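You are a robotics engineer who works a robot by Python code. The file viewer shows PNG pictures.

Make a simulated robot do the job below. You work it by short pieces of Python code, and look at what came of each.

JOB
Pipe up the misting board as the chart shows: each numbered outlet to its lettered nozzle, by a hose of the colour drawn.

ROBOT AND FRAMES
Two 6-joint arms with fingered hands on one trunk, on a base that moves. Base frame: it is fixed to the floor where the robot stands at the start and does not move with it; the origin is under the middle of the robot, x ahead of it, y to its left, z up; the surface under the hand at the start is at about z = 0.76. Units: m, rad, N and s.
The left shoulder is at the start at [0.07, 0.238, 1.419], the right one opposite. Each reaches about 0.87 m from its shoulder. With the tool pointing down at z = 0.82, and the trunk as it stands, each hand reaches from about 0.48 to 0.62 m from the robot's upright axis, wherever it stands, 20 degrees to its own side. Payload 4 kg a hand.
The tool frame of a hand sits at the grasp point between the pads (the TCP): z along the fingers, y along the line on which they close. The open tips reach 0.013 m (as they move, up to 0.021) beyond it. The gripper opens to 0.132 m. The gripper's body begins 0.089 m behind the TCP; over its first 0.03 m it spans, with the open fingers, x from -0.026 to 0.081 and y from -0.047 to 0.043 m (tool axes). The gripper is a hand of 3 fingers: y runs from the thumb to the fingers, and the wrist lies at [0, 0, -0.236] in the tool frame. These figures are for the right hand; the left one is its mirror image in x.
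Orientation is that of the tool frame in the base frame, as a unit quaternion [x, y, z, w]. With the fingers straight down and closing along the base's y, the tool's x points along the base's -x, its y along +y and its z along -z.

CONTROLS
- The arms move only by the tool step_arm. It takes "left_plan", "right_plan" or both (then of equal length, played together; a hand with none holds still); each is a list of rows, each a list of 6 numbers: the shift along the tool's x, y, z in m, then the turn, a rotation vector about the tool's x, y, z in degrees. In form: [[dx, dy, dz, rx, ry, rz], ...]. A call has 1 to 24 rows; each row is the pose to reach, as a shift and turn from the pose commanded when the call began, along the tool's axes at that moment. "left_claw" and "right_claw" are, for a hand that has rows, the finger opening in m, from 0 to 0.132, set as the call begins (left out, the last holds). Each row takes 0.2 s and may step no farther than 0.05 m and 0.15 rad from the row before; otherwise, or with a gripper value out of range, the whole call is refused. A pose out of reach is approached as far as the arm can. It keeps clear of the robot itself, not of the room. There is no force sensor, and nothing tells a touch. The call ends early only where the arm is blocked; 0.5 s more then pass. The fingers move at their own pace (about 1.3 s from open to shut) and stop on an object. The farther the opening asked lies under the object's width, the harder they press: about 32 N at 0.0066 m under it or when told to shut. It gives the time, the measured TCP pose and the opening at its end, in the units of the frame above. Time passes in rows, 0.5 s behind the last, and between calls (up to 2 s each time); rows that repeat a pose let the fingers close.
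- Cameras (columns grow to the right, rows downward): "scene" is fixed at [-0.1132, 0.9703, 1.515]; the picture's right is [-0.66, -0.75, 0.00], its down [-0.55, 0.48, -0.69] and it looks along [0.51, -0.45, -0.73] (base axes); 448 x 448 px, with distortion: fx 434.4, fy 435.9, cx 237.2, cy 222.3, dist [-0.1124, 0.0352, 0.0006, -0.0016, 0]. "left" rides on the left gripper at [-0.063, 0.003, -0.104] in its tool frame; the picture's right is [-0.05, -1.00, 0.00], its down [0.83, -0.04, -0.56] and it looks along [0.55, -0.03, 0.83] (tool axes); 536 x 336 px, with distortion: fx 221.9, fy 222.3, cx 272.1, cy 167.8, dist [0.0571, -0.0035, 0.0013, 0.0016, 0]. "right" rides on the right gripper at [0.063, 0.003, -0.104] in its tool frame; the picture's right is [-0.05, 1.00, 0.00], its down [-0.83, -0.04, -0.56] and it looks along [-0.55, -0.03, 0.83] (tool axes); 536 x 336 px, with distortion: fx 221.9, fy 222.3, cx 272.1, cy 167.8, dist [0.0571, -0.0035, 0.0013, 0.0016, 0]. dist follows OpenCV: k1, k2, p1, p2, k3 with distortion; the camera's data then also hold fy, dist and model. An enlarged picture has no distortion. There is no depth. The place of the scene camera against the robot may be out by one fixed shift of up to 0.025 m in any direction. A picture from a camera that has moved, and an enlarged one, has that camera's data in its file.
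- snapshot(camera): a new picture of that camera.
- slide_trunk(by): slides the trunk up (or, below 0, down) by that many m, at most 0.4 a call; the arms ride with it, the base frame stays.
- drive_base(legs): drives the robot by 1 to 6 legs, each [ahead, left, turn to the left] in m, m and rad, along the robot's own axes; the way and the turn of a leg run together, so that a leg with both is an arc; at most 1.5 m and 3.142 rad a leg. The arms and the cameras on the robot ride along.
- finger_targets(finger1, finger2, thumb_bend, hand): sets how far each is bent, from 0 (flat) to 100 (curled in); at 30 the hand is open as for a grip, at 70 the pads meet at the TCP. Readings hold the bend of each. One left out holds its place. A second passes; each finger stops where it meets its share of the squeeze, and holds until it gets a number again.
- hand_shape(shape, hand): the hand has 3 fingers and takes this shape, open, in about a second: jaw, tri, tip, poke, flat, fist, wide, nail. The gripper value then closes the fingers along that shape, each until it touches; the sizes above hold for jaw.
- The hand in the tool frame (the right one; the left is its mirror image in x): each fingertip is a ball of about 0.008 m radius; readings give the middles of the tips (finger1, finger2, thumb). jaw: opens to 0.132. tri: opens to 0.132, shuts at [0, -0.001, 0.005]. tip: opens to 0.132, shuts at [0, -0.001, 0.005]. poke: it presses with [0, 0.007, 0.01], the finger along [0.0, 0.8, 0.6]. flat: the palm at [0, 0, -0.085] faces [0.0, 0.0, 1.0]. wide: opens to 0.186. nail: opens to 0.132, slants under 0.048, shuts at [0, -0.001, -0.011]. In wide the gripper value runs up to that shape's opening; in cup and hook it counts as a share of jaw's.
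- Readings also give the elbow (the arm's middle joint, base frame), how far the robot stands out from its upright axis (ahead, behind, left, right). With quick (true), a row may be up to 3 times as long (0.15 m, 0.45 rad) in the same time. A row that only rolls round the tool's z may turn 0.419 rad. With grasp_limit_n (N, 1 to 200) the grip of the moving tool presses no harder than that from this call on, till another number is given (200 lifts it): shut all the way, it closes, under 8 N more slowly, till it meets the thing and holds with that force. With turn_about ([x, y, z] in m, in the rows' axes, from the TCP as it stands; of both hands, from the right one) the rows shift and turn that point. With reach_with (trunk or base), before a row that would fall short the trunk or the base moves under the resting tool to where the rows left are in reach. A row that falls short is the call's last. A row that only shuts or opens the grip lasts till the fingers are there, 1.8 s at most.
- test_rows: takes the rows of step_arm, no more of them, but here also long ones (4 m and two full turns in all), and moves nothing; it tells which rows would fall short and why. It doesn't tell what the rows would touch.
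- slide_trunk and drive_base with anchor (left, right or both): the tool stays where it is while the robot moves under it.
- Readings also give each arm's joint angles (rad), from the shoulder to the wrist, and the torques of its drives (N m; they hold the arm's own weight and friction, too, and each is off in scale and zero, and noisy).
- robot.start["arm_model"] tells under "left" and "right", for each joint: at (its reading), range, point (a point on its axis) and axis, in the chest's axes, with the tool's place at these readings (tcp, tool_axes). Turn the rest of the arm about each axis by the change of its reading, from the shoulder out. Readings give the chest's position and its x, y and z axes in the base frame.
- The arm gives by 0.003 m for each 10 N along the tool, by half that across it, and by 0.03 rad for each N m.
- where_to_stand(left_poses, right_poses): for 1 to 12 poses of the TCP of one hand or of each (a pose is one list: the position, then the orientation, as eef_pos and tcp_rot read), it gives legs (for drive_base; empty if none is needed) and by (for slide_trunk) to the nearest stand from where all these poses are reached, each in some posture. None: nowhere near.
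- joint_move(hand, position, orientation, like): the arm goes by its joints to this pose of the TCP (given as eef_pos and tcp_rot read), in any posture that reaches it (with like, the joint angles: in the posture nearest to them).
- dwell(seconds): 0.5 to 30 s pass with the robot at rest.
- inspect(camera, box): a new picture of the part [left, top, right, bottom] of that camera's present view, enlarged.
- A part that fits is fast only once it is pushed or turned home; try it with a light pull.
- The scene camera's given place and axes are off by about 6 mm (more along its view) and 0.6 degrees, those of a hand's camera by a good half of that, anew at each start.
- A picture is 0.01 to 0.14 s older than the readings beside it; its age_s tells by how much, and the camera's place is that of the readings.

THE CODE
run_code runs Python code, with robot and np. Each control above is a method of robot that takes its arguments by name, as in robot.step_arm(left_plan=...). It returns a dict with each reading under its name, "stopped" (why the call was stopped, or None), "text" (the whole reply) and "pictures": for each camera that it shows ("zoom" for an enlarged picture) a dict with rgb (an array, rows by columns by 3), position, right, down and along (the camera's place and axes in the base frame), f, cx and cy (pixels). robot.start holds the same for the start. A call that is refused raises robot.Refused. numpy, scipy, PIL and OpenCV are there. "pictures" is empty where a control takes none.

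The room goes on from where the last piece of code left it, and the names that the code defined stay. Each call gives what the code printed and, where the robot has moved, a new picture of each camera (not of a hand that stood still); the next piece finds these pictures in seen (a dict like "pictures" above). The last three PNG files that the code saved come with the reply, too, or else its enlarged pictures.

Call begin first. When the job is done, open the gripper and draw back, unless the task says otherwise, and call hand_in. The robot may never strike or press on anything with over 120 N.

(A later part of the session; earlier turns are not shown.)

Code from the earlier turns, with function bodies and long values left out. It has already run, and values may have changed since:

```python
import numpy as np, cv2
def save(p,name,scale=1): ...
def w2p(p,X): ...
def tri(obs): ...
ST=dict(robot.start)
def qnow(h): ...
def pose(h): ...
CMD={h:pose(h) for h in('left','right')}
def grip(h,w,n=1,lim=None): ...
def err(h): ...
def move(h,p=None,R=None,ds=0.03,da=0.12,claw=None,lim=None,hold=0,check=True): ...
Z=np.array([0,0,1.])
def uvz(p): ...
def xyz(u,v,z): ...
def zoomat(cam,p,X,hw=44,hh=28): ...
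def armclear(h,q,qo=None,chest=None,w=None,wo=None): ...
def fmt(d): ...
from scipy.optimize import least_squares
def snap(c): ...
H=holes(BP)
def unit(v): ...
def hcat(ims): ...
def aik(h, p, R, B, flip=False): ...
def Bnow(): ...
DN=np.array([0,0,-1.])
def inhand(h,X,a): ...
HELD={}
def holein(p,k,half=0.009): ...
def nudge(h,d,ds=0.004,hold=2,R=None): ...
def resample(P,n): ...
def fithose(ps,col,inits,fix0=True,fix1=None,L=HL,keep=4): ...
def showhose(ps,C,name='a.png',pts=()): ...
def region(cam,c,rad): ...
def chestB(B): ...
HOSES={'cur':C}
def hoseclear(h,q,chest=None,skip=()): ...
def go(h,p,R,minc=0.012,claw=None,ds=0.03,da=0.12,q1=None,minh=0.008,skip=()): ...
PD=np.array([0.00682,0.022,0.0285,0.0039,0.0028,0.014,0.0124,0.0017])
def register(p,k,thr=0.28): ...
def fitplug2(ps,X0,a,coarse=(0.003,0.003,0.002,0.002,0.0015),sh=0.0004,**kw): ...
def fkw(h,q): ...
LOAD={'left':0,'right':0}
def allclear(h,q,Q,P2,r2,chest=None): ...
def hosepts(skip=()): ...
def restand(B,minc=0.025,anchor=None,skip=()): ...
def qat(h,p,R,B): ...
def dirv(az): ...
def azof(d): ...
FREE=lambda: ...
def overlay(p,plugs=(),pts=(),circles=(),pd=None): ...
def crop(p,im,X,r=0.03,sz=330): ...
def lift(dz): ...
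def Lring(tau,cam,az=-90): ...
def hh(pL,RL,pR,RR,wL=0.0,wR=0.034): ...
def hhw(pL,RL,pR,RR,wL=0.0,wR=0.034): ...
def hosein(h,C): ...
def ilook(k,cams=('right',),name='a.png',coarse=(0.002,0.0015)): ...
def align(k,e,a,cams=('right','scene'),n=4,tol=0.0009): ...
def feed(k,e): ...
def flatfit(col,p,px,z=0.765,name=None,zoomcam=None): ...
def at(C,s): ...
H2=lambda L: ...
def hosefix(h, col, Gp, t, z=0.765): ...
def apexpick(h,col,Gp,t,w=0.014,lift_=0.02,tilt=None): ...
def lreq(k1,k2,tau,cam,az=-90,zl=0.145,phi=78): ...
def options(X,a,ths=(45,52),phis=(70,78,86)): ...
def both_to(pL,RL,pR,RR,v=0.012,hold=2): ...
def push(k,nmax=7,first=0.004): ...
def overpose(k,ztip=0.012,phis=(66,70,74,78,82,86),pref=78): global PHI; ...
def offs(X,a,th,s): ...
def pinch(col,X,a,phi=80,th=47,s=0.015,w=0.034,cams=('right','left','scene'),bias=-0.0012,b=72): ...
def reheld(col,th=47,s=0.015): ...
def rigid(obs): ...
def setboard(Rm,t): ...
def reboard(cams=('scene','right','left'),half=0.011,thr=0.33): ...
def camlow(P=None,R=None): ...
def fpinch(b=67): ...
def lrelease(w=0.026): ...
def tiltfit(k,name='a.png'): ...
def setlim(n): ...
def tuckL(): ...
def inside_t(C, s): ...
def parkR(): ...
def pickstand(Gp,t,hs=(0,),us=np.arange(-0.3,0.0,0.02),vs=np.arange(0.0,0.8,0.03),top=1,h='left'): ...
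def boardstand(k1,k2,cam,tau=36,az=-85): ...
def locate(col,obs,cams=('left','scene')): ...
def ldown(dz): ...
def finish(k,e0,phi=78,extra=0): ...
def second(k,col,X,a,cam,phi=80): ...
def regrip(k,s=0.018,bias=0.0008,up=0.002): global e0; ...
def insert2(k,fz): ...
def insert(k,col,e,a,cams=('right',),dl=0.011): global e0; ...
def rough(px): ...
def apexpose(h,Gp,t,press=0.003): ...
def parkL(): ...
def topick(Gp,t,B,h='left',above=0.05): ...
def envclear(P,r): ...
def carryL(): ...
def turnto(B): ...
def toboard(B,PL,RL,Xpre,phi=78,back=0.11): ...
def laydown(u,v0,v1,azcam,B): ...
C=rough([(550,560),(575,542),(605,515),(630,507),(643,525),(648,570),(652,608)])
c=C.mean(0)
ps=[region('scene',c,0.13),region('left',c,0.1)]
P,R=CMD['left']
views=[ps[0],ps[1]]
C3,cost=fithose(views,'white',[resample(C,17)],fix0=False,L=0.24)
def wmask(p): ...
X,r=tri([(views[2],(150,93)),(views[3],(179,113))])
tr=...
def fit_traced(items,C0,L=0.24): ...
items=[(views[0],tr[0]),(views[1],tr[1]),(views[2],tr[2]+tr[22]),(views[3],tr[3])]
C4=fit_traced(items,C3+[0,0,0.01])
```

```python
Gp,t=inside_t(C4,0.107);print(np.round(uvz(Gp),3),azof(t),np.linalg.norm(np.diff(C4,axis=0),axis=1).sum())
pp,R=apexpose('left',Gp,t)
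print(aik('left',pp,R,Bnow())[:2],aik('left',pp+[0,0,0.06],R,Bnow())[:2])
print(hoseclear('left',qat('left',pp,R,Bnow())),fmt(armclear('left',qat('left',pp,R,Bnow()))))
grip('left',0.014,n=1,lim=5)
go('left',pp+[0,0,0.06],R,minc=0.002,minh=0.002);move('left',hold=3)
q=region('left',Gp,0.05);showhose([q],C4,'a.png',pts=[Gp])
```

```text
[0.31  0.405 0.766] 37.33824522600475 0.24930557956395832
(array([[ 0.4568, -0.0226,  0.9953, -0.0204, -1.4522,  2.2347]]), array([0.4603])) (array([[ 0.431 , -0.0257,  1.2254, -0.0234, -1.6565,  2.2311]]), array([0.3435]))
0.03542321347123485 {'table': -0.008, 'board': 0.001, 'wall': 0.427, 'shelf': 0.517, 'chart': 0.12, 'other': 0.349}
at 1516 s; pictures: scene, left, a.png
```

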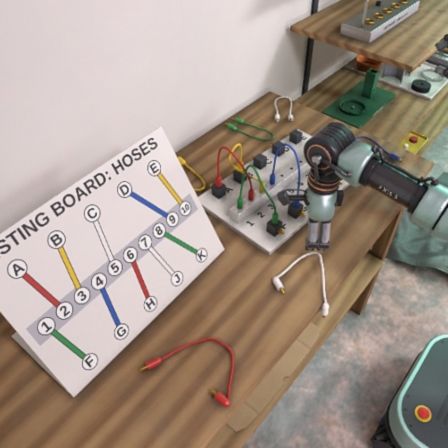

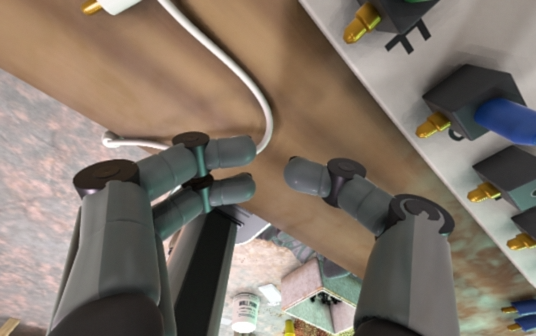

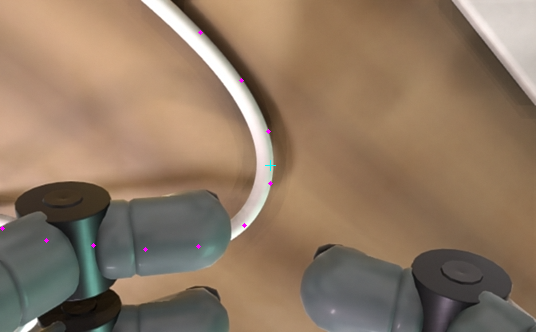

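```python
Gp=Gp+0.001*np.cross(Z,t)
apexpick('left','white',Gp,t,w=0.016,lift_=0.03)
```

```text
fix [-0.1  0.1  0. ] err [-1.4 -1.  -0.7] [0.7671 0.7667 0.7675]
[  8.1 -10.3   7.7 -10.1 -10.1 -11.5]
at 1523 s; pictures: scene, left, a.png
```

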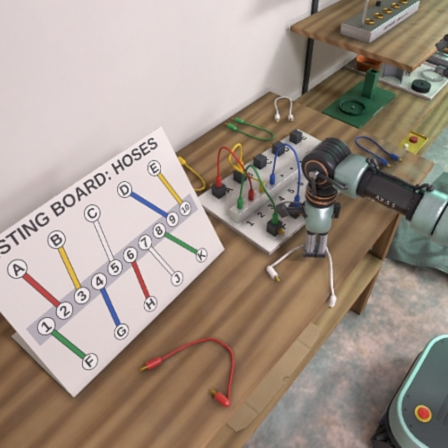

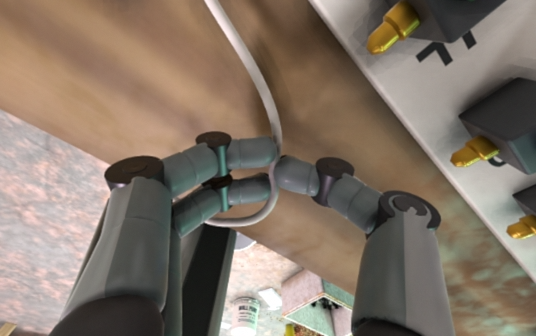

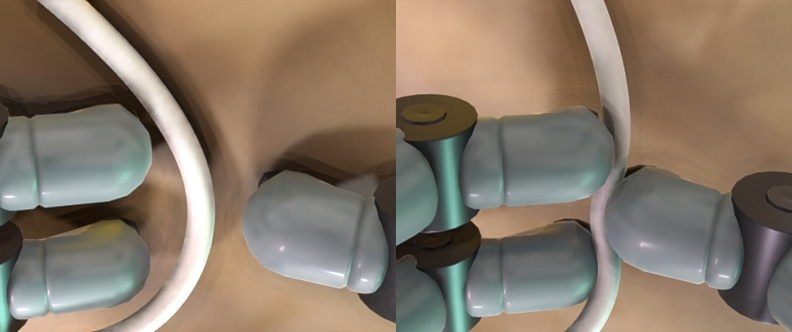

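```python
print(lift(0.145));LOAD['left']=0.17
robot.dwell(seconds=0.5)
z=region('scene',pose('left')[0]-[0,0,0.05],0.13);z2=snap('left');save(hcat([z['rgb'],z2['rgb']]),'a.png')
print(np.round(np.array(ST['left_fingertips'])[:,1:].ravel()*1000,1),Bnow())
```

```text
0.1416
[  4.8  -9.6   4.7 -11.2 -10.1 -12. ] [-0.2386  0.1784  0.0079  1.4754]
at 1527 s; pictures: scene, right, left, a.png
```

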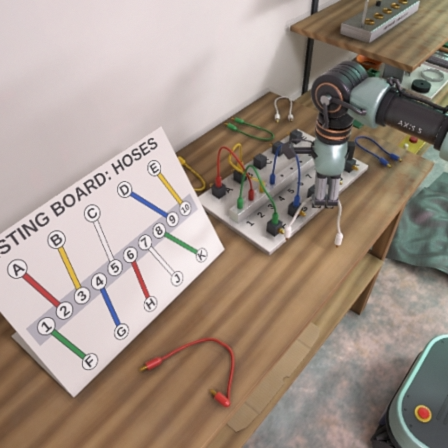

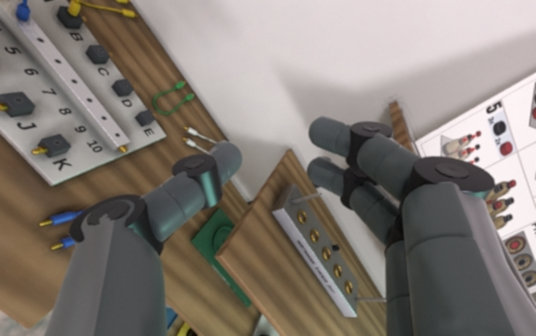

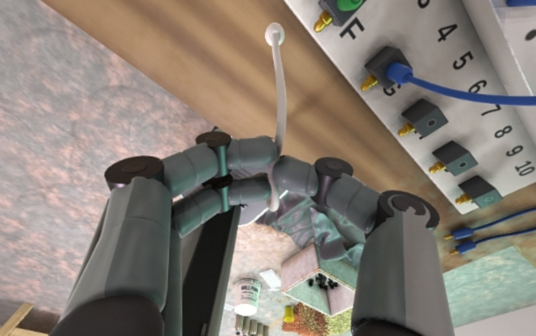

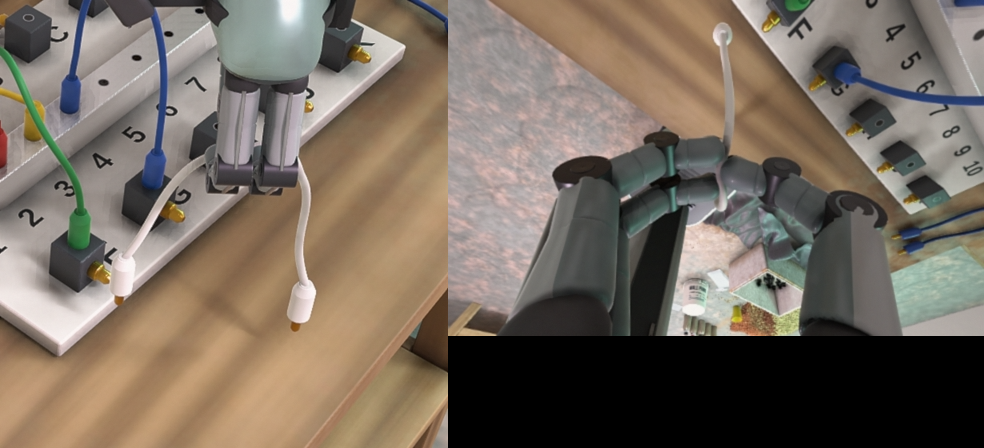

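```python
for cam_ in(-1,1):
    try: print(cam_,boardstand('C','5',cam_,32))
    except Exception as ex: print(cam_,ex)
cam=-1;Bb=np.array([-0.12,0.19,10,1.19])
m=uvz((H['C']+H['5'])/2);PL=xyz(m[0],m[1]-0.025,1.0);RL=Lring(32,cam,-85)
print(np.round(qat('left',PL,RL,Bb),2),np.round(qnow('left'),2))
print({k:(np.round(uvz(c[c[:,2].argmax()]),3)) for k,c in HOSES.items()})
```

```text
[(array([-0.12,  0.19, 10.  ,  1.19]), 0.19, {'wall': 0.184, 'chart': 0.125, 'shelf': 0.163, 'hose': 0.013, 'arm': 0.1})]
-1 [-0.12    0.1882 10.      1.19  ]
[(array([-0.12,  0.19, 10.  ,  1.19]), 0.19, {'wall': 0.184, 'chart': 0.125, 'shelf': 0.163, 'hose': 0.013, 'arm': 0.1})]
1 [-0.12    0.1882 10.      1.19  ]
[ 1.21 -0.31  0.73  0.45 -1.81 -1.23] [ 0.44 -0.02  1.13 -0.02 -1.57  2.23]
{'1F': array([0.46 , 0.42 , 0.937]), '2A': array([0.544, 0.406, 0.933]), '3B': array([0.552, 0.37 , 0.919]), '4G': array([0.445, 0.311, 0.936])}
at 1527 s; pictures: none, as the robot has not moved
```

```python
toboard(Bb,PL,RL,xyz(0.565,0.235,0.85))
z=region('scene',PL-[0,0,0.08],0.13);z2=snap('right');save(hcat([z['rgb'],z2['rgb']]),'a.png')
```

```text
Traceback (most recent call last):
  File "code257", line 11, in toboard
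    travelq('left',qL,ds=0.04,da=0.13);travelq('right',qR,ds=0.045,da=0.14)
    ~~~~~~~^^^^^^^^^^^^^^^^^^^^^^^^^^^
  File "code90", line 6, in travelq
    def travelq(h,q,**kw): return travel(h,*fkw(h,q),q1=np.array(q,float),**kw)
                                  ~~~~~~^^^^^^^^^^^^^^^^^^^^^^^^^^^^^^^^^^^^^^^
  File "code89", line 34, in travel
    qs=plan(h,p,R,minc,skip,q1);path=[]
  File "code89", line 32, in plan
    raise RuntimeError('no path')
RuntimeError: no path
at 1527 s; pictures: none, as the robot has not moved
```

```python
Q=hosepts(());qL=qat('left',PL,RL,Bb)
print(fmt(allclear('left',qnow('left'),Q,np.full((1,3),9.),np.zeros(1))));print(fmt(allclear('left',qL,Q,np.full((1,3),9.),np.zeros(1))));print(uvz(fkw('left',qL)[0]))
```

```text
{'table': 0.159, 'board': 0.124, 'wall': 0.427, 'shelf': 0.519, 'chart': 0.206, 'other': 14.465, 'hose': 0.093, 'load': -0.002}
{'table': 0.508, 'board': 0.465, 'wall': 0.323, 'shelf': 0.25, 'chart': 0.465, 'other': 14.307, 'hose': 0.371, 'load': 0.25}
[0.408  0.1097 1.284 ]
at 1527 s; pictures: none, as the robot has not moved
```

```python
nudge('left',xyz(0.0,-0.02,0.07),ds=0.02,hold=0)
toboard(Bb,PL,RL,xyz(0.565,0.235,0.85))
z=region('scene',PL-[0,0,0.08],0.13);z2=snap('right');save(hcat([z['rgb'],z2['rgb']]),'a.png')
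```

```text
Traceback (most recent call last):
  File "code274", line 2, in <module>
    toboard(Bb,PL,RL,xyz(0.565,0.235,0.85))
    ~~~~~~~^^^^^^^^^^^^^^^^^^^^^^^^^^^^^^^^
  File "code257", line 12, in toboard
    restand(B,minc=0.0);move('left',PL,RL,hold=4)
    ~~~~~~~^^^^^^^^^^^^
  File "code89", line 53, in restand
    if d and min(d.values())<minc: raise RuntimeError(f'restand clearance {fmt({k:v for k,v in d.items() if v<0.06})}')
                                   ^^^^^^^^^^^^^^^^^^^^^^^^^^^^^^^^^^^^^^^^^^^^^^^^^^^^^^^^^^^^^^^^^^^^^^^^^^^^^^^^^^^^
RuntimeError: restand clearance {'leftload': 0.021, 'rightboard': 0.052, 'rightshelf': -0.019}
at 1543 s; pictures: scene, right, left
```

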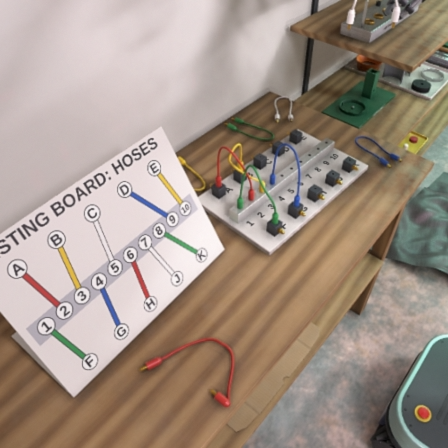

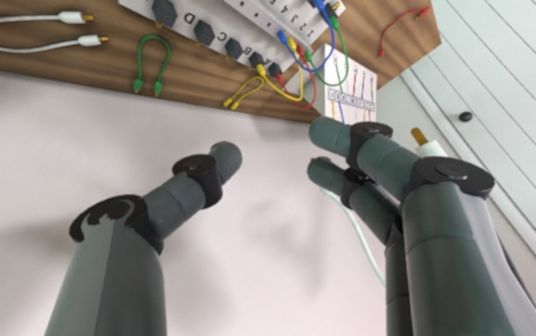

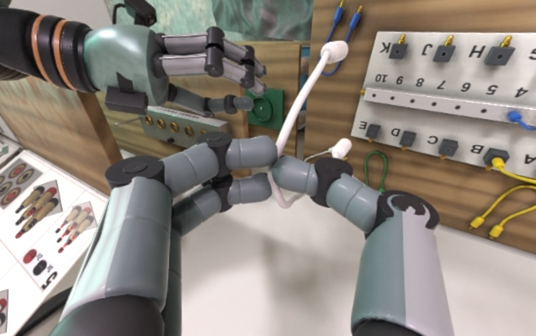

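```python
Q=hosepts(());Bn=Bnow()
for Bt in [Bn,[-0.239,0.19,10,1.475],[-0.2,0.19,10,1.475],[-0.16,0.19,10,1.475],[-0.12,0.19,10,1.475],[-0.12,0.19,10,1.3],[-0.12,0.19,10,1.19]]:
    print(np.round(Bt,3),fmt(allclear('right',qnow('right'),Q,np.full((1,3),9.),np.zeros(1),chestB(np.array(Bt,float)))))
print(uvz(pose('right')[0]),uvz(np.array(ST['right_elbow'])))
```

```text
[-0.239  0.178  0.008  1.475] {'table': 0.38, 'board': 0.342, 'wall': 0.368, 'shelf': 0.01, 'chart': 0.551, 'other': 14.648, 'hose': 0.369}
[-0.239  0.19  10.     1.475] {'table': 0.38, 'board': 0.337, 'wall': 0.336, 'shelf': 0.061, 'chart': 0.437, 'other': 14.553, 'hose': 0.279}
[-0.2    0.19  10.     1.475] {'table': 0.38, 'board': 0.337, 'wall': 0.297, 'shelf': 0.058, 'chart': 0.421, 'other': 14.527, 'hose': 0.276}
[-0.16   0.19  10.     1.475] {'table': 0.38, 'board': 0.337, 'wall': 0.257, 'shelf': 0.058, 'chart': 0.407, 'other': 14.5, 'hose': 0.276}
[-0.12   0.19  10.     1.475] {'table': 0.38, 'board': 0.337, 'wall': 0.217, 'shelf': 0.058, 'chart': 0.398, 'other': 14.473, 'hose': 0.282}
[-0.12  0.19 10.    1.3 ] {'table': 0.205, 'board': 0.162, 'wall': 0.217, 'shelf': 0.058, 'chart': 0.365, 'other': 14.566, 'hose': 0.179}
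[-0.12  0.19 10.    1.19] {'table': 0.095, 'board': 0.052, 'wall': 0.217, 'shelf': 0.058, 'chart': 0.362, 'other': 14.626, 'hose': 0.163}
[ 0.4065 -0.0058  1.1559] [ 0.0386 -0.1318  1.238 ]
at 1543 s; pictures: none, as the robot has not moved
```

```python
restand([-0.239,0.19,11,Bnow()[3]],minc=0.005)
restand(Bb,minc=0.0);move('left',PL,RL,hold=4)
print(uvz(pose('left')[0]),uvz(pose('right')[0]),Bnow())
z=region('scene',PL-[0,0,0.08],0.13);z2=snap('right');save(hcat([z['rgb'],z2['rgb']]),'a.png')
```

```text
Traceback (most recent call last):
  File "code276", line 1, in <module>
    restand([-0.239,0.19,11,Bnow()[3]],minc=0.005)
    ~~~~~~~^^^^^^^^^^^^^^^^^^^^^^^^^^^^^^^^^^^^^^^
  File "code89", line 53, in restand
    if d and min(d.values())<minc: raise RuntimeError(f'restand clearance {fmt({k:v for k,v in d.items() if v<0.06})}')
                                   ^^^^^^^^^^^^^^^^^^^^^^^^^^^^^^^^^^^^^^^^^^^^^^^^^^^^^^^^^^^^^^^^^^^^^^^^^^^^^^^^^^^^
RuntimeError: restand clearance {'rightshelf': 0.005}
at 1543 s; pictures: none, as the robot has not moved
```

```python
restand([-0.25,0.23,11,Bnow()[3]],minc=0.005)
restand(Bb,minc=0.0);move('left',PL,RL,hold=4)
print(uvz(pose('left')[0]),uvz(pose('right')[0]),Bnow())
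z=region('scene',PL-[0,0,0.08],0.13);z2=snap('right');save(hcat([z['rgb'],z2['rgb']]),'a.png')
```

```text
base [-0.2523  0.2283 11.2379] None
base [-0.1215  0.1893  9.8628] None
trunk [-0.1391, 0.1711, 1.1913] None
[0.5299 0.2359 1.    ] [0.547  0.1171 0.87  ] [-0.1217  0.1895  9.8628  1.1912]
at 1555 s; pictures: scene, right, left, a.png
```

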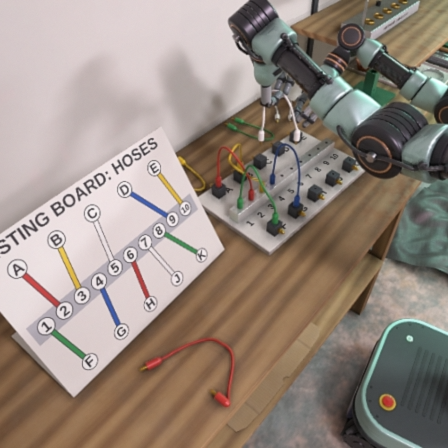

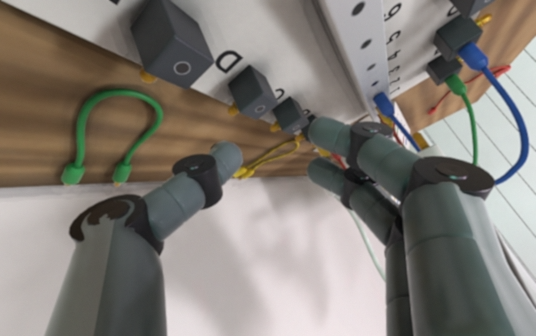

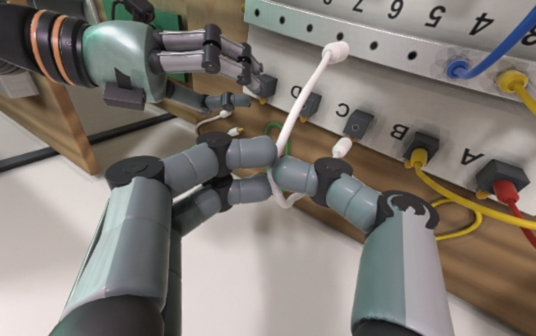

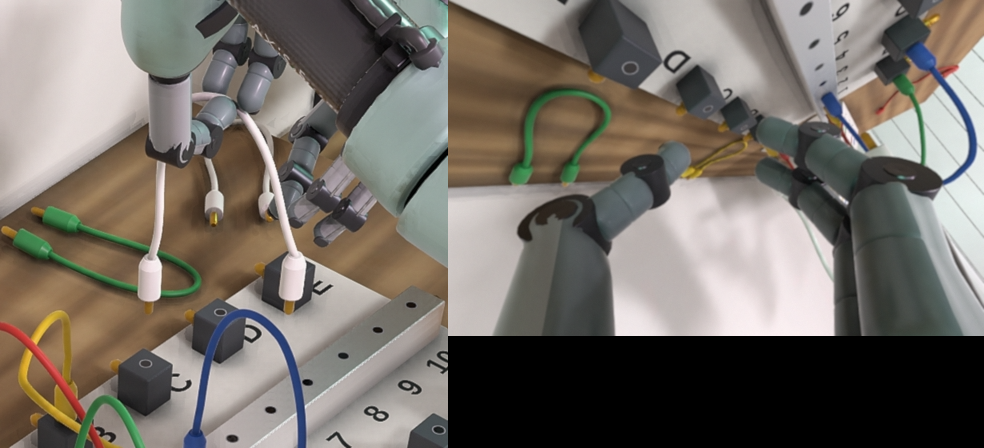

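```python
X,a=locate('white',[('left',(342,147)),('scene',(262,134))]);options(X,a)
X2_,a2_=locate('white',[('left',(337,50)),('scene',(297,134))]);options(X2_,a2_)
```

```text
plug [0.5705 0.2503 0.8645] [ 0.019 -0.025 -1.   ] 1.07 ([(23, 44), (40, 57)], [[-0.8, 0.9]])
rel L [ 0.041  0.014 -0.135]
45 {70: (0.01, 0.52), 78: (0.013, 0.48), 86: (0.014, 0.36)}
52 {70: (0.019, 0.6), 78: (0.022, 0.52), 86: (0.023, 0.36)}
plug [0.4837 0.2254 0.8918] [-0.004  0.008 -1.   ] 0.82 ([(28, 32), (31, 57)], [[-1.5, 0.9]])
rel L [-0.046 -0.01  -0.108]
45 {70: (0.049, 0.3), 78: (0.049, 0.26), 86: (0.046, 0.21)}
52 {70: (0.055, 0.42), 78: (0.054, 0.36), 86: (0.052, 0.3)}
at 1555 s; pictures: 2956_zoom.png, 2958_zoom.png, 2960_zoom.png
```

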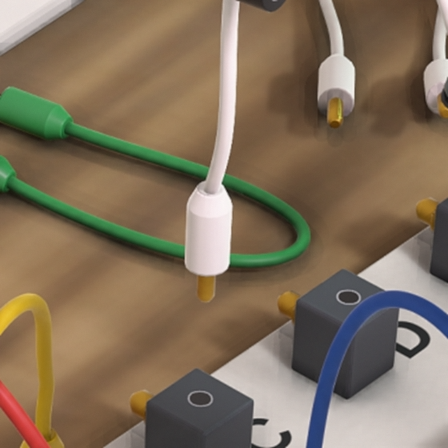

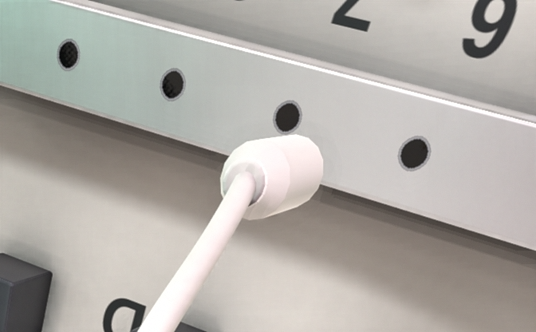

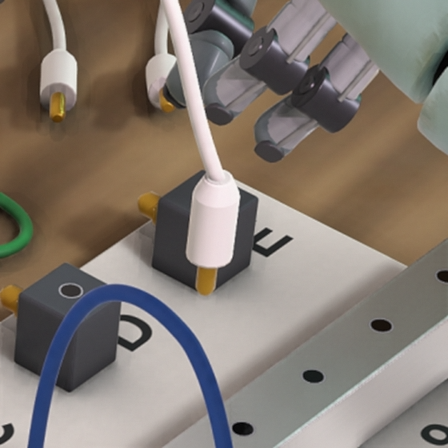

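```python
col='white';k='C'
X,a=pinch(col,X,a,phi=80,b=67,bias=0.0)
X,a=reheld(col)
```

```text
plug [0.5699 0.2519 0.8642] [-0.005  0.006 -1.   ] 0.91 ([(52, 57), (22, 31), (40, 57)], [[0.3, -0.3], [-0.8, 0.5]])
plug [0.5694 0.2508 0.8646] [ 0.015  0.042 -0.999] 1.2 ([(56, 57)], [])
fwd/along/side [-1.7 -0.9 -2.6] by first fit [ 0.  -0.3 -2.1]
plug [0.5728 0.2495 0.8634] [-0.036  0.035 -0.999] 0.88 ([(46, 48)], [])
held [-1.4 -0.5 -2.1] angle 45 [  8.1  25.1 -15.9]
plug [0.5728 0.2495 0.8634] [-0.038  0.033 -0.999] 1.03 ([(46, 48)], [])
held [-1.3 -0.4 -2. ] angle 46 [  8.1  25.1 -15.9]
at 1562 s; pictures: scene, right, b.png
```

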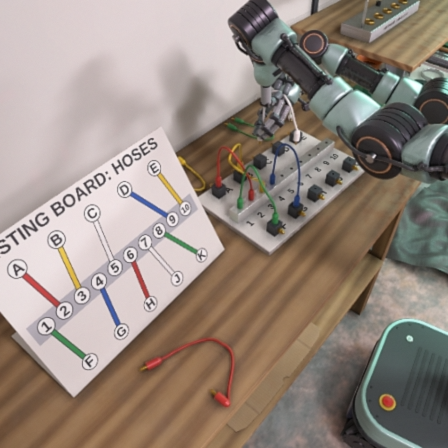

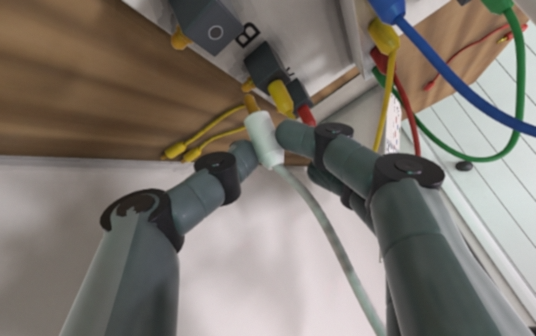

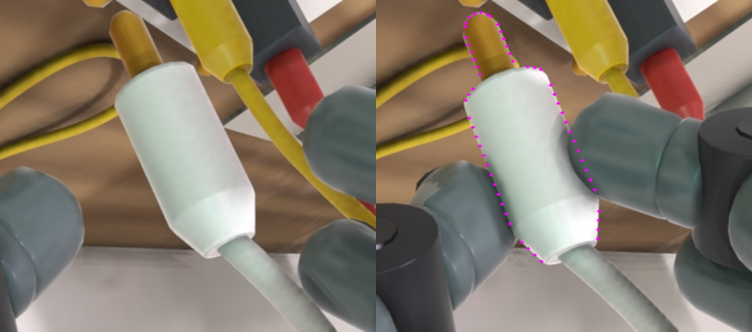

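```python
pR,RR=overpose(k)
dL=(H[k]+[0,0,0.012+PD[5]]-X);print(np.round(uvz(dL),3),PD[5])
both_to(CMD['left'][0]+(H[k]+[0,0,0.012]-X)*[0.5,0.8,0.85],CMD['left'][1],pR,RR)
X,a=reheld(col);e,a=ilook(k,('right',))
```

```text
phi 78 margin 0.38
[ 0.    -0.001 -0.031] 0.014
pair 0.006 plug [0.5725 0.2485 0.8337] [ 0.041  0.016 -0.999] 0.92 ([(39, 43)], [])
held [-0.5  0.5 -1.2] angle 44 [  8.9  25.1 -13.8]
tip-hole mm [ 1.47  0.34 13.72] axis [ 0.041  0.016 -0.999] [(37, 41)] [[0.33, 1.9, 1.0]]
at 1564 s; pictures: scene, right, left, a.png
```

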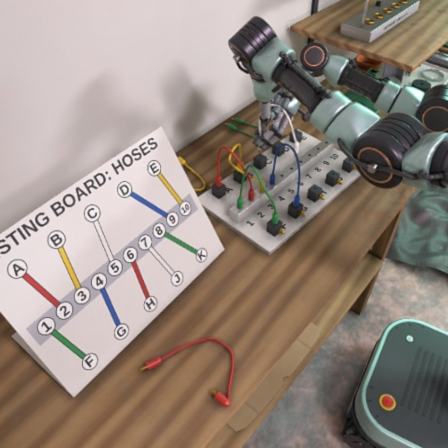

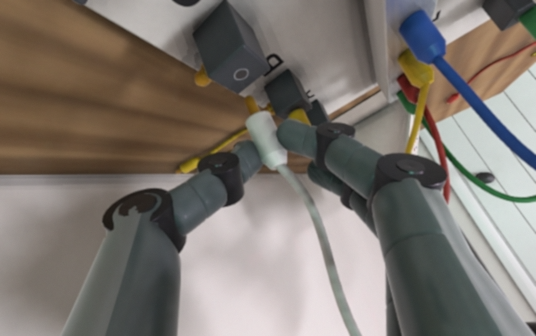

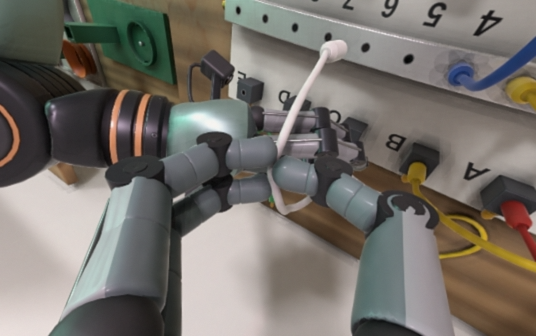

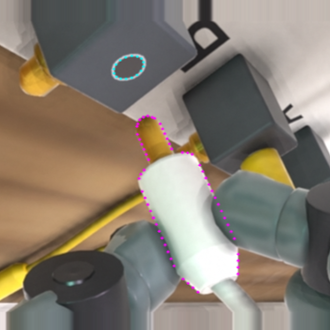

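```python
ok=insert(k,col,e,a);print(ok)
```

```text
tip-hole mm [ 0.24 -0.14  3.58] axis [ 0.01  -0.006 -1.   ] [(45, 46)] [[0.43, 1.0, 1.0]]
face 8.6 off 0.2 axis [-0.06 -0.16] [(25, 25)] - slip -0.8 err [-0.1  0.9  1.3] tq [16.5  1.8  1.2  3.2]
face 7.5 off 0.2 axis [-0.07 -0.18] [(23, 23)] - slip -2.3 err [-0.   0.2  2.7] tq [14.7  1.9  1.   2.1]
face [-1.2 -1.3  8.3] [ 0.06  0.09 -0.99] [(38, 38)] 1.0
offs [-0.9 -3.7 -5.4]
plug [0.5731 0.2463 0.8165] [ 0.047  0.069 -0.997] ([(37, 38)], []) 
offs [ 1.8 -1.3  3.5]
plug [0.5725 0.2466 0.8159] [ 0.047  0.072 -0.996] ([(38, 38)], []) 
face [-1.  -2.6 10. ] [ 0.13  0.26 -0.96] [(22, 27)] 0.4
held [-4.  -1.9 -1.1] [  9.5  -0.7 -10.7]
False
at 1577 s; pictures: scene, right, left, a.png, b.png
```

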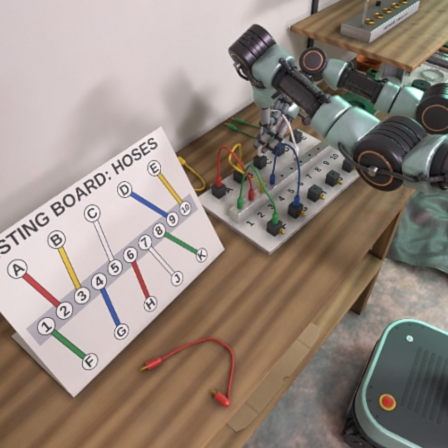

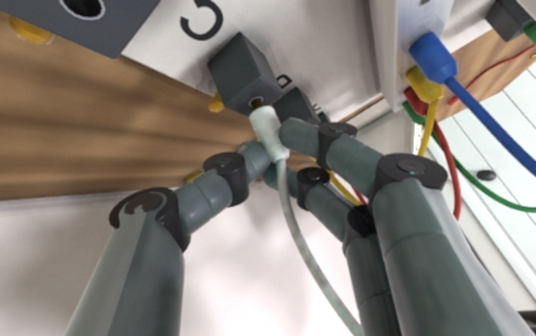

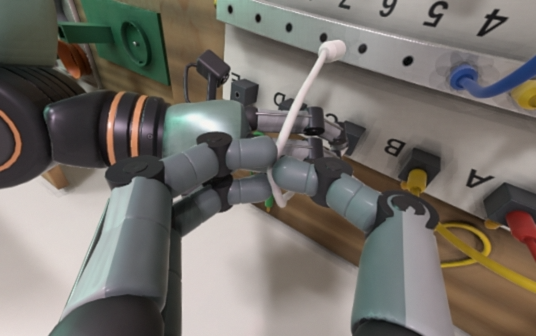

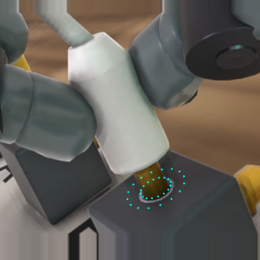

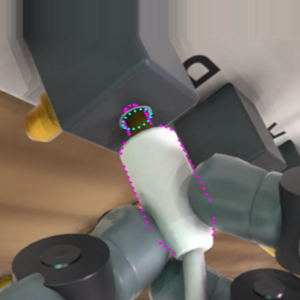

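```python
nudge('right',xyz(0.002,0.0045,-0.001),ds=0.002,hold=3)
X,a=tiltfit(k,'b.png');HELD['right']=inhand('right',X,a);print(np.round(np.array(offs(X,a,47,0.018))*1000,1),np.round(uvz(err('right')[0])*1000,1),np.round(np.array(ST['right_fingertips'])[:,1]*1000,1))
```

```text
face [-1.3 -1.3  7.7] [ 0.06  0.12 -0.99] [(26, 27)] 0.9
[-5.8  0.6 -1.8] [ 0.1  0.2 -1.4] [ 11.2  -0.7 -10.7]
at 1579 s; pictures: scene, right, b.png
```

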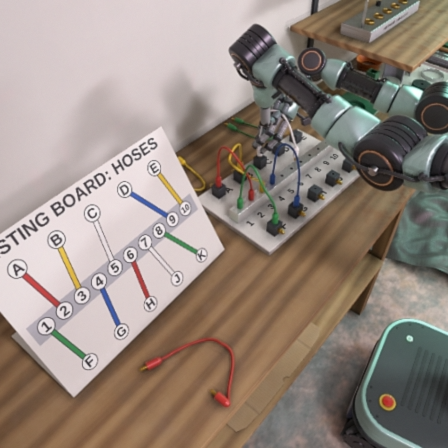

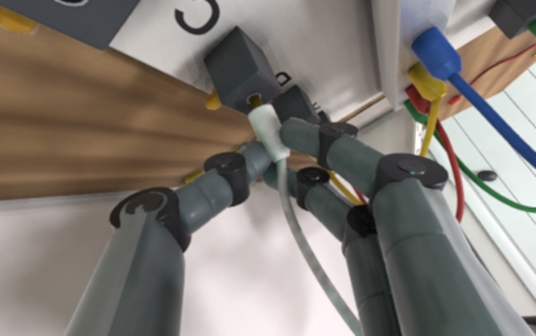

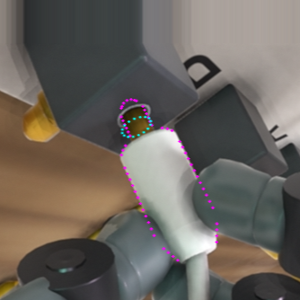

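```python
p=snap('scene')
for kk in ['H','J','K','8','9']:
    zz=zoomat('scene',p,H[kk],37,37);print(kk,holein(zz,kk))
```

```text
H (array([0.3555, 0.3136, 0.8069]), 0.7558531165122986)
J (array([0.3619, 0.2378, 0.8069]), 0.8730847835540771)
K (array([0.3694, 0.1635, 0.8069]), 0.0461549386382103)
8 (array([0.4514, 0.2263, 0.8069]), 1.1864898204803467)
9 (array([0.4546, 0.1883, 0.8069]), 1.047484040260315)
at 1579 s; pictures: 3034_zoom.png, 3035_zoom.png, 3036_zoom.png
```

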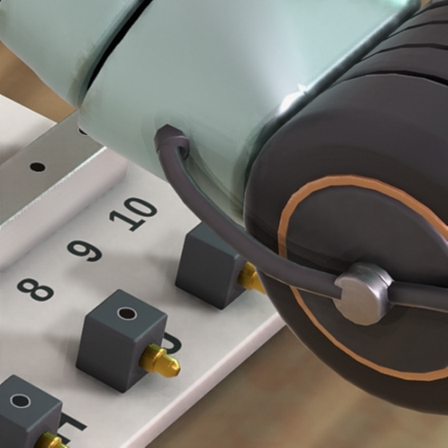

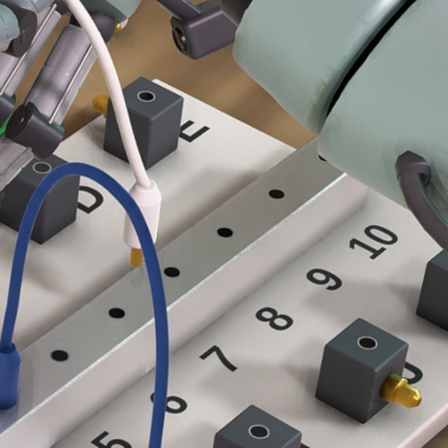

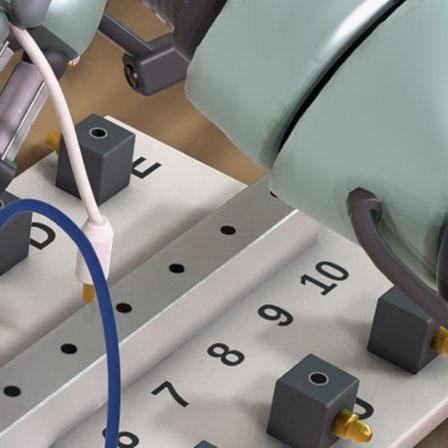

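```python
def bcheck(keys=None):
    p=snap('scene');o={}
    for kk in keys or FREE():
        zz=zoomat('scene',p,H[kk],37,37);X_,s_=holein(zz,kk)
        if s_>0.5:o[kk]=np.round(uvz(X_-H[kk])[:2]*1000,1).tolist()
    print(o);save(p,'s.png')
bcheck();print('camlow',camlow())
z=region('scene',xyz(0.57,0.19,0.83),0.09);save(z,'a.png',2)
```

```text
{'5': [-0.1, -0.1], '6': [0.1, -0.1], '7': [-0.3, 0.1], '8': [-0.1, 0.0], '9': [-0.1, 0.0], 'E': [0.0, -0.0], 'H': [-0.3, 0.0], 'J': [-0.2, -0.0]}
camlow 0.8498661803700257
at 1579 s; pictures: s.png, a.png
```

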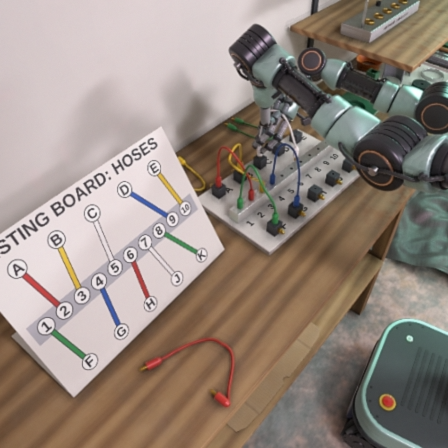

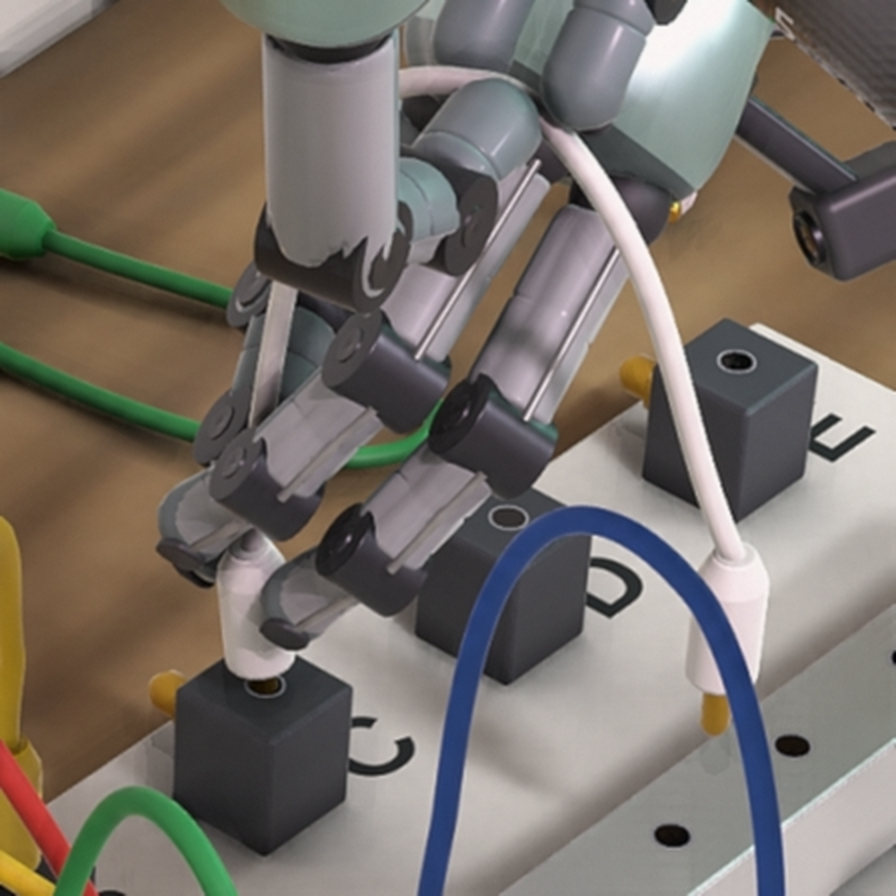

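```python
e0=err('right')[0]
fz=push(k,nmax=5,first=0.006);print(fz)
```

```text
6: face 12.4 off 0.3 axis [0.2  0.33] [(21, 25)] - slip -3.2 err [ 0.4 -0.9  3.1] tq [14.6  0.   0.8  1.6]
0.012368515458739293
at 1580 s; pictures: scene, a.png
```

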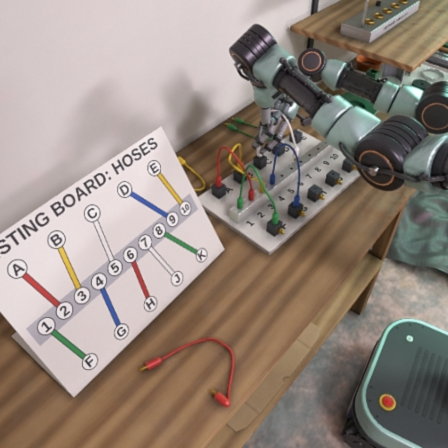

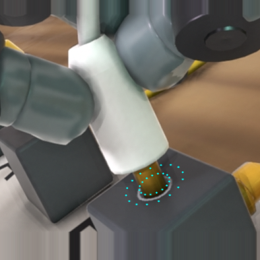

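```python
nudge('right',[0,0,0.004],ds=0.002,hold=2)
zs=[region(cm,H[k]+[0,0,0.015],0.03) for cm in('right','scene')]
print(register(zs[0],k),register(zs[1],k))
X,a,inl=fitplug2(zs,H[k]+xyz(-0.001,-0.002,0.009),unit(xyz(0.1,0.2,-1)),parts='bcr',coarse=(0.003,0.002));print(np.round(uvz(X-H[k])*1000,1),np.round(uvz(a),2),inl,np.round(np.array(offs(X,a,47,0.018))*1000,1))
save(hcat([crop(p,overlay(p,[(X+p['off'],a)],circles=[(H[k],0.0036)]),X,0.034,440) for p in zs]),'a.png');print(np.round(uvz(err('right')[0])*1000,1),np.round(np.array(ST['right_fingertips'])*1000,1))
```

```text
(0.45, np.float64(1.0), 'reg') (0.46, np.float64(0.2), 'reg')
[ 0.1 -0.1 10.3] [ 0.25  0.43 -0.87] ([(19, 28), (9, 14)], [[0.1, -0.1]]) [-7.2 -5.3 -3.7]
[ 0.5 -1.2 -0.6] [[ 12.6  11.2   5.6]
 [-12.1  -0.7   3.3]
 [  0.2 -11.8   4.4]]
at 1581 s; pictures: scene, a.png
```

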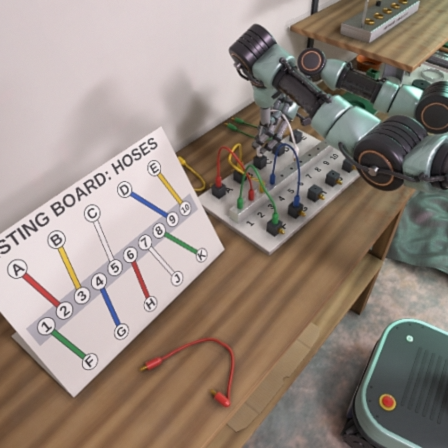

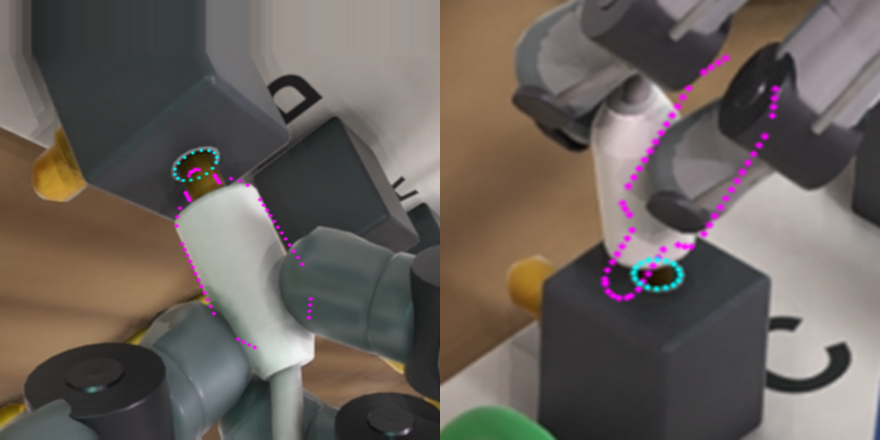

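```python
def tiltfit2(k,name='b.png',cams=('right','scene')):
    zs=[region(cm,H[k]+[0,0,0.015],0.03) for cm in cams];res=[]
    for z in zs:register(z,k,0.33)
    for tv in(-0.2,0,0.2):
        for tu in(-0.12,0.12):
            for d in(0.005,0.01):
                a=unit(xyz(tu,tv,-1));X,a,inl=fitplug2(zs,H[k]-a*d,a,parts='bcr',coarse=(0.002,0.0015),sh=0.0002);off=np.linalg.norm(np.cross(H[k]-X,a));sc=sum(i[0] for i in inl[0])-off*2000
                res.append((sc,X,a,inl,off,[z['off'].copy() for z in zs]))
    res.sort(key=lambda r:-r[0])
    for _,X,a,inl,off,_o in res[:3]:print('face',np.round(uvz(X-H[k])*1000,1),np.round(uvz(a),2),inl[0],round(off*1000,1))
    _,X,a,inl,off,_o=res[0];save(hcat([crop(p,overlay(p,[(X+o_,a)],circles=[(H[k],0.0036)]),X,0.034,400) for p,o_ in zip(zs,_o)]),name);return X,a
X,a=tiltfit2(k);print(np.round(np.array(offs(X,a,47,0.018))*1000,1))
```

```text
face [0.8 1.2 7.2] [-0.06 -0.17 -0.98] [(16, 23), (21, 23)] 0.4
face [0.4 1.8 7.3] [-0.11 -0.08 -0.99] [(13, 19), (21, 23)] 1.3
face [0.4 1.9 7.3] [-0.11 -0.08 -0.99] [(13, 18), (21, 22)] 1.3
[ 4.3 -0.3 -0.2]
at 1581 s; pictures: b.png
```

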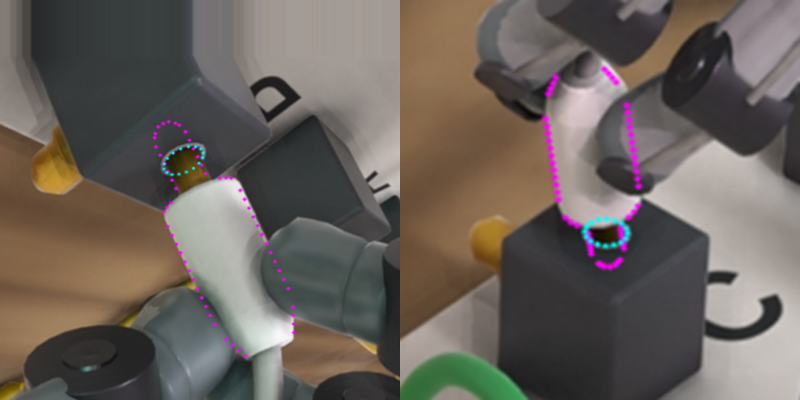

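```python
def regrip2(k,s=0.018,bias=0.0005,cams=('right','scene'),opened=False):
    global e0
    if not opened:grip('right',0.032,n=3,lim=18)
    X,a=tiltfit2(k,cams=cams);f=dirv(PHI);sd=np.cross(DN,f)
    for i in range(3):
        o=offs(X,a,47,s);print('offs',np.round(np.array(o)*1000,1))
        if abs(o[0]-bias)<0.0011 and abs(o[1])<0.002 and abs(o[2])<0.002:break
        nudge('right',f*(o[0]-bias)+a*o[1]+sd*o[2]*0.7,ds=0.003,hold=3);X,a=tiltfit2(k,cams=cams)
    return X,a
X,a=regrip2(k)
```

```text
face [-1.  -1.6  9.6] [ 0.06  0.12 -0.99] [(36, 38), (3, 4)] 0.6
face [-1.  -1.6  9.6] [ 0.06  0.11 -0.99] [(36, 38), (3, 4)] 0.6
face [-1.  -1.6  9.6] [ 0.06  0.12 -0.99] [(36, 38), (3, 4)] 0.6
offs [-5.2 -3.1 -3. ]
face [-0.7 -1.   9.6] [ 0.06  0.11 -0.99] [(36, 37), (6, 9)] 0.1
face [-0.7 -1.   9.5] [ 0.06  0.11 -0.99] [(36, 37), (5, 8)] 0.1
face [-0.7 -1.   9.6] [ 0.06  0.11 -0.99] [(36, 37), (5, 8)] 0.1
offs [ 0.5  1.  -0.4]
at 1584 s; pictures: scene, right, b.png
```

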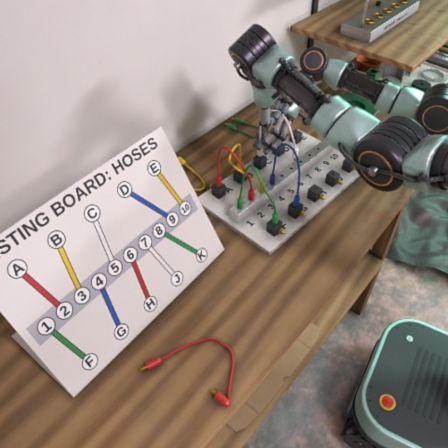

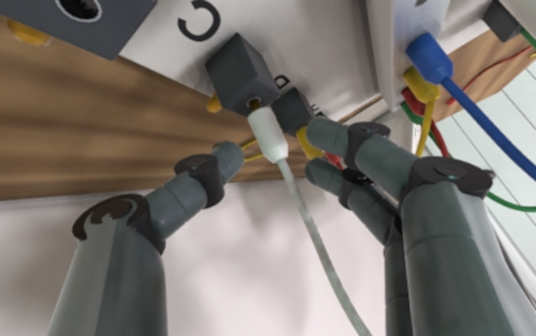

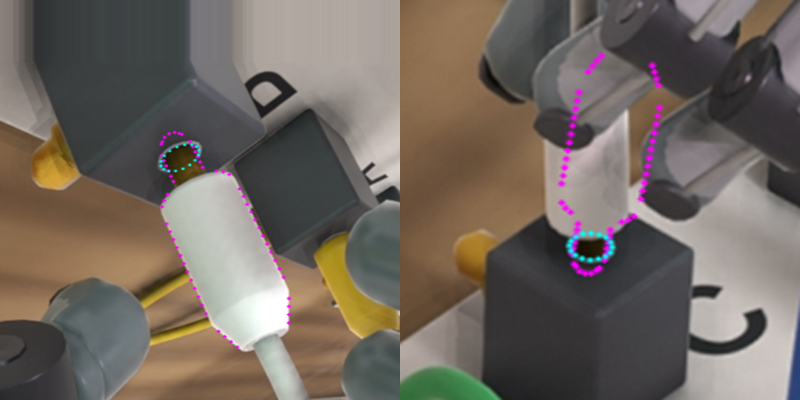

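```python
PD0=PD.copy()
zs=[region(cm,H[k]+[0,0,0.015],0.03) for cm in('right','scene')]
for z in zs:print(register(z,k,0.33))
ims=[]
for dr in(0,0.0001,0.0002,0.0003):
    PD=PD0+dr*np.array([1,0,0,1,0,0,0,0])
    X,a,inl=fitplug2(zs[:1],H[k]+[0,0,0.008],DN,parts='bcr',coarse=(0.002,0.0015));print(dr,np.round(uvz(X-H[k])*1000,1),np.round(uvz(a),2),inl[0],round(np.linalg.norm(np.cross(H[k]-X,a))*1000,1))
    ims.append(crop(zs[1],overlay(zs[1],[(X,a)],circles=[(H[k],0.0036)]),X,0.034,260))
PD=PD0.copy();save(hcat(ims),'a.png')
```

```text
(0.49, np.float64(1.1), 'reg')
(0.55, np.float64(0.2), 'reg')
0 [-0.7 -1.1  9.3] [ 0.04  0.07 -1.  ] [(37, 37)] 0.6
0.0001 [-0.3 -0.3  8.6] [ 0.02  0.02 -1.  ] [(37, 37)] 0.1
0.0002 [0.1 0.5 8. ] [-0.   -0.02 -1.  ] [(37, 38)] 0.4
0.0003 [0.4 1.3 7.4] [-0.02 -0.05 -1.  ] [(37, 38)] 1.0
at 1584 s; pictures: a.png
```

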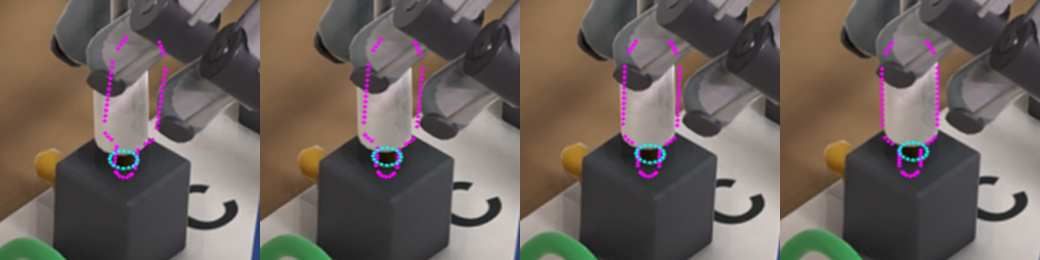

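```python
def setcol(c):
    global PD,col
    col=c;PD=PD0+(0.00025 if c=='white' else 0)*np.array([1,0,0,1,0,0,0,0])
setcol('white')
X,a=regrip2(k,opened=True)
grip('right',0.0,n=3,lim=18);X,a=tiltfit2(k);HELD['right']=inhand('right',X,a);e0=err('right')[0]
print('held',np.round(np.array(offs(X,a,47,0.018))*1000,1),np.round(np.array(ST['right_fingertips'])[:,1]*1000,1))
```

```text
face [0.3 0.9 7.6] [-0.02 -0.06 -1.  ] [(37, 38), (23, 27)] 0.4
face [0.3 0.9 7.6] [-0.02 -0.05 -1.  ] [(37, 38), (23, 26)] 0.5
face [0.3 0.9 7.6] [-0.02 -0.06 -1.  ] [(37, 38), (22, 26)] 0.4
offs [6.2 2.4 1. ]
face [0.3 1.  7.5] [-0.02 -0.06 -1.  ] [(36, 38), (13, 13)] 0.5
face [0.3 1.  7.5] [-0.02 -0.06 -1.  ] [(36, 38), (13, 13)] 0.5
face [0.3 1.  7.5] [-0.02 -0.06 -1.  ] [(36, 38), (13, 13)] 0.5
offs [2.6 1.4 0.2]
face [0.2 0.9 7.6] [-0.02 -0.05 -1.  ] [(37, 38), (9, 9)] 0.5
face [0.2 0.9 7.6] [-0.02 -0.05 -1.  ] [(37, 38), (9, 9)] 0.5
face [0.2 0.9 7.6] [-0.02 -0.05 -1.  ] [(37, 38), (9, 9)] 0.5
offs [-1.2 -1.2 -0.6]
face [0.3 1.  7.5] [-0.02 -0.05 -1.  ] [(38, 38), (12, 12)] 0.6
face [0.3 1.  7.5] [-0.02 -0.05 -1.  ] [(38, 38), (12, 12)] 0.6
face [0.3 1.  7.5] [-0.02 -0.05 -1.  ] [(38, 38), (12, 12)] 0.6
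face [-1.   0.3  7.7] [ 0.11 -0.05 -0.99] [(23, 25), (25, 25)] 0.2
face [-1.   0.3  7.7] [ 0.11 -0.05 -0.99] [(23, 25), (25, 25)] 0.2
face [-1.   0.3  7.7] [ 0.11 -0.05 -0.99] [(23, 25), (25, 25)] 0.2
held [0.8 1.8 0.1] [14.   0.4 -9.1]
at 1590 s; pictures: scene, right, b.png
```

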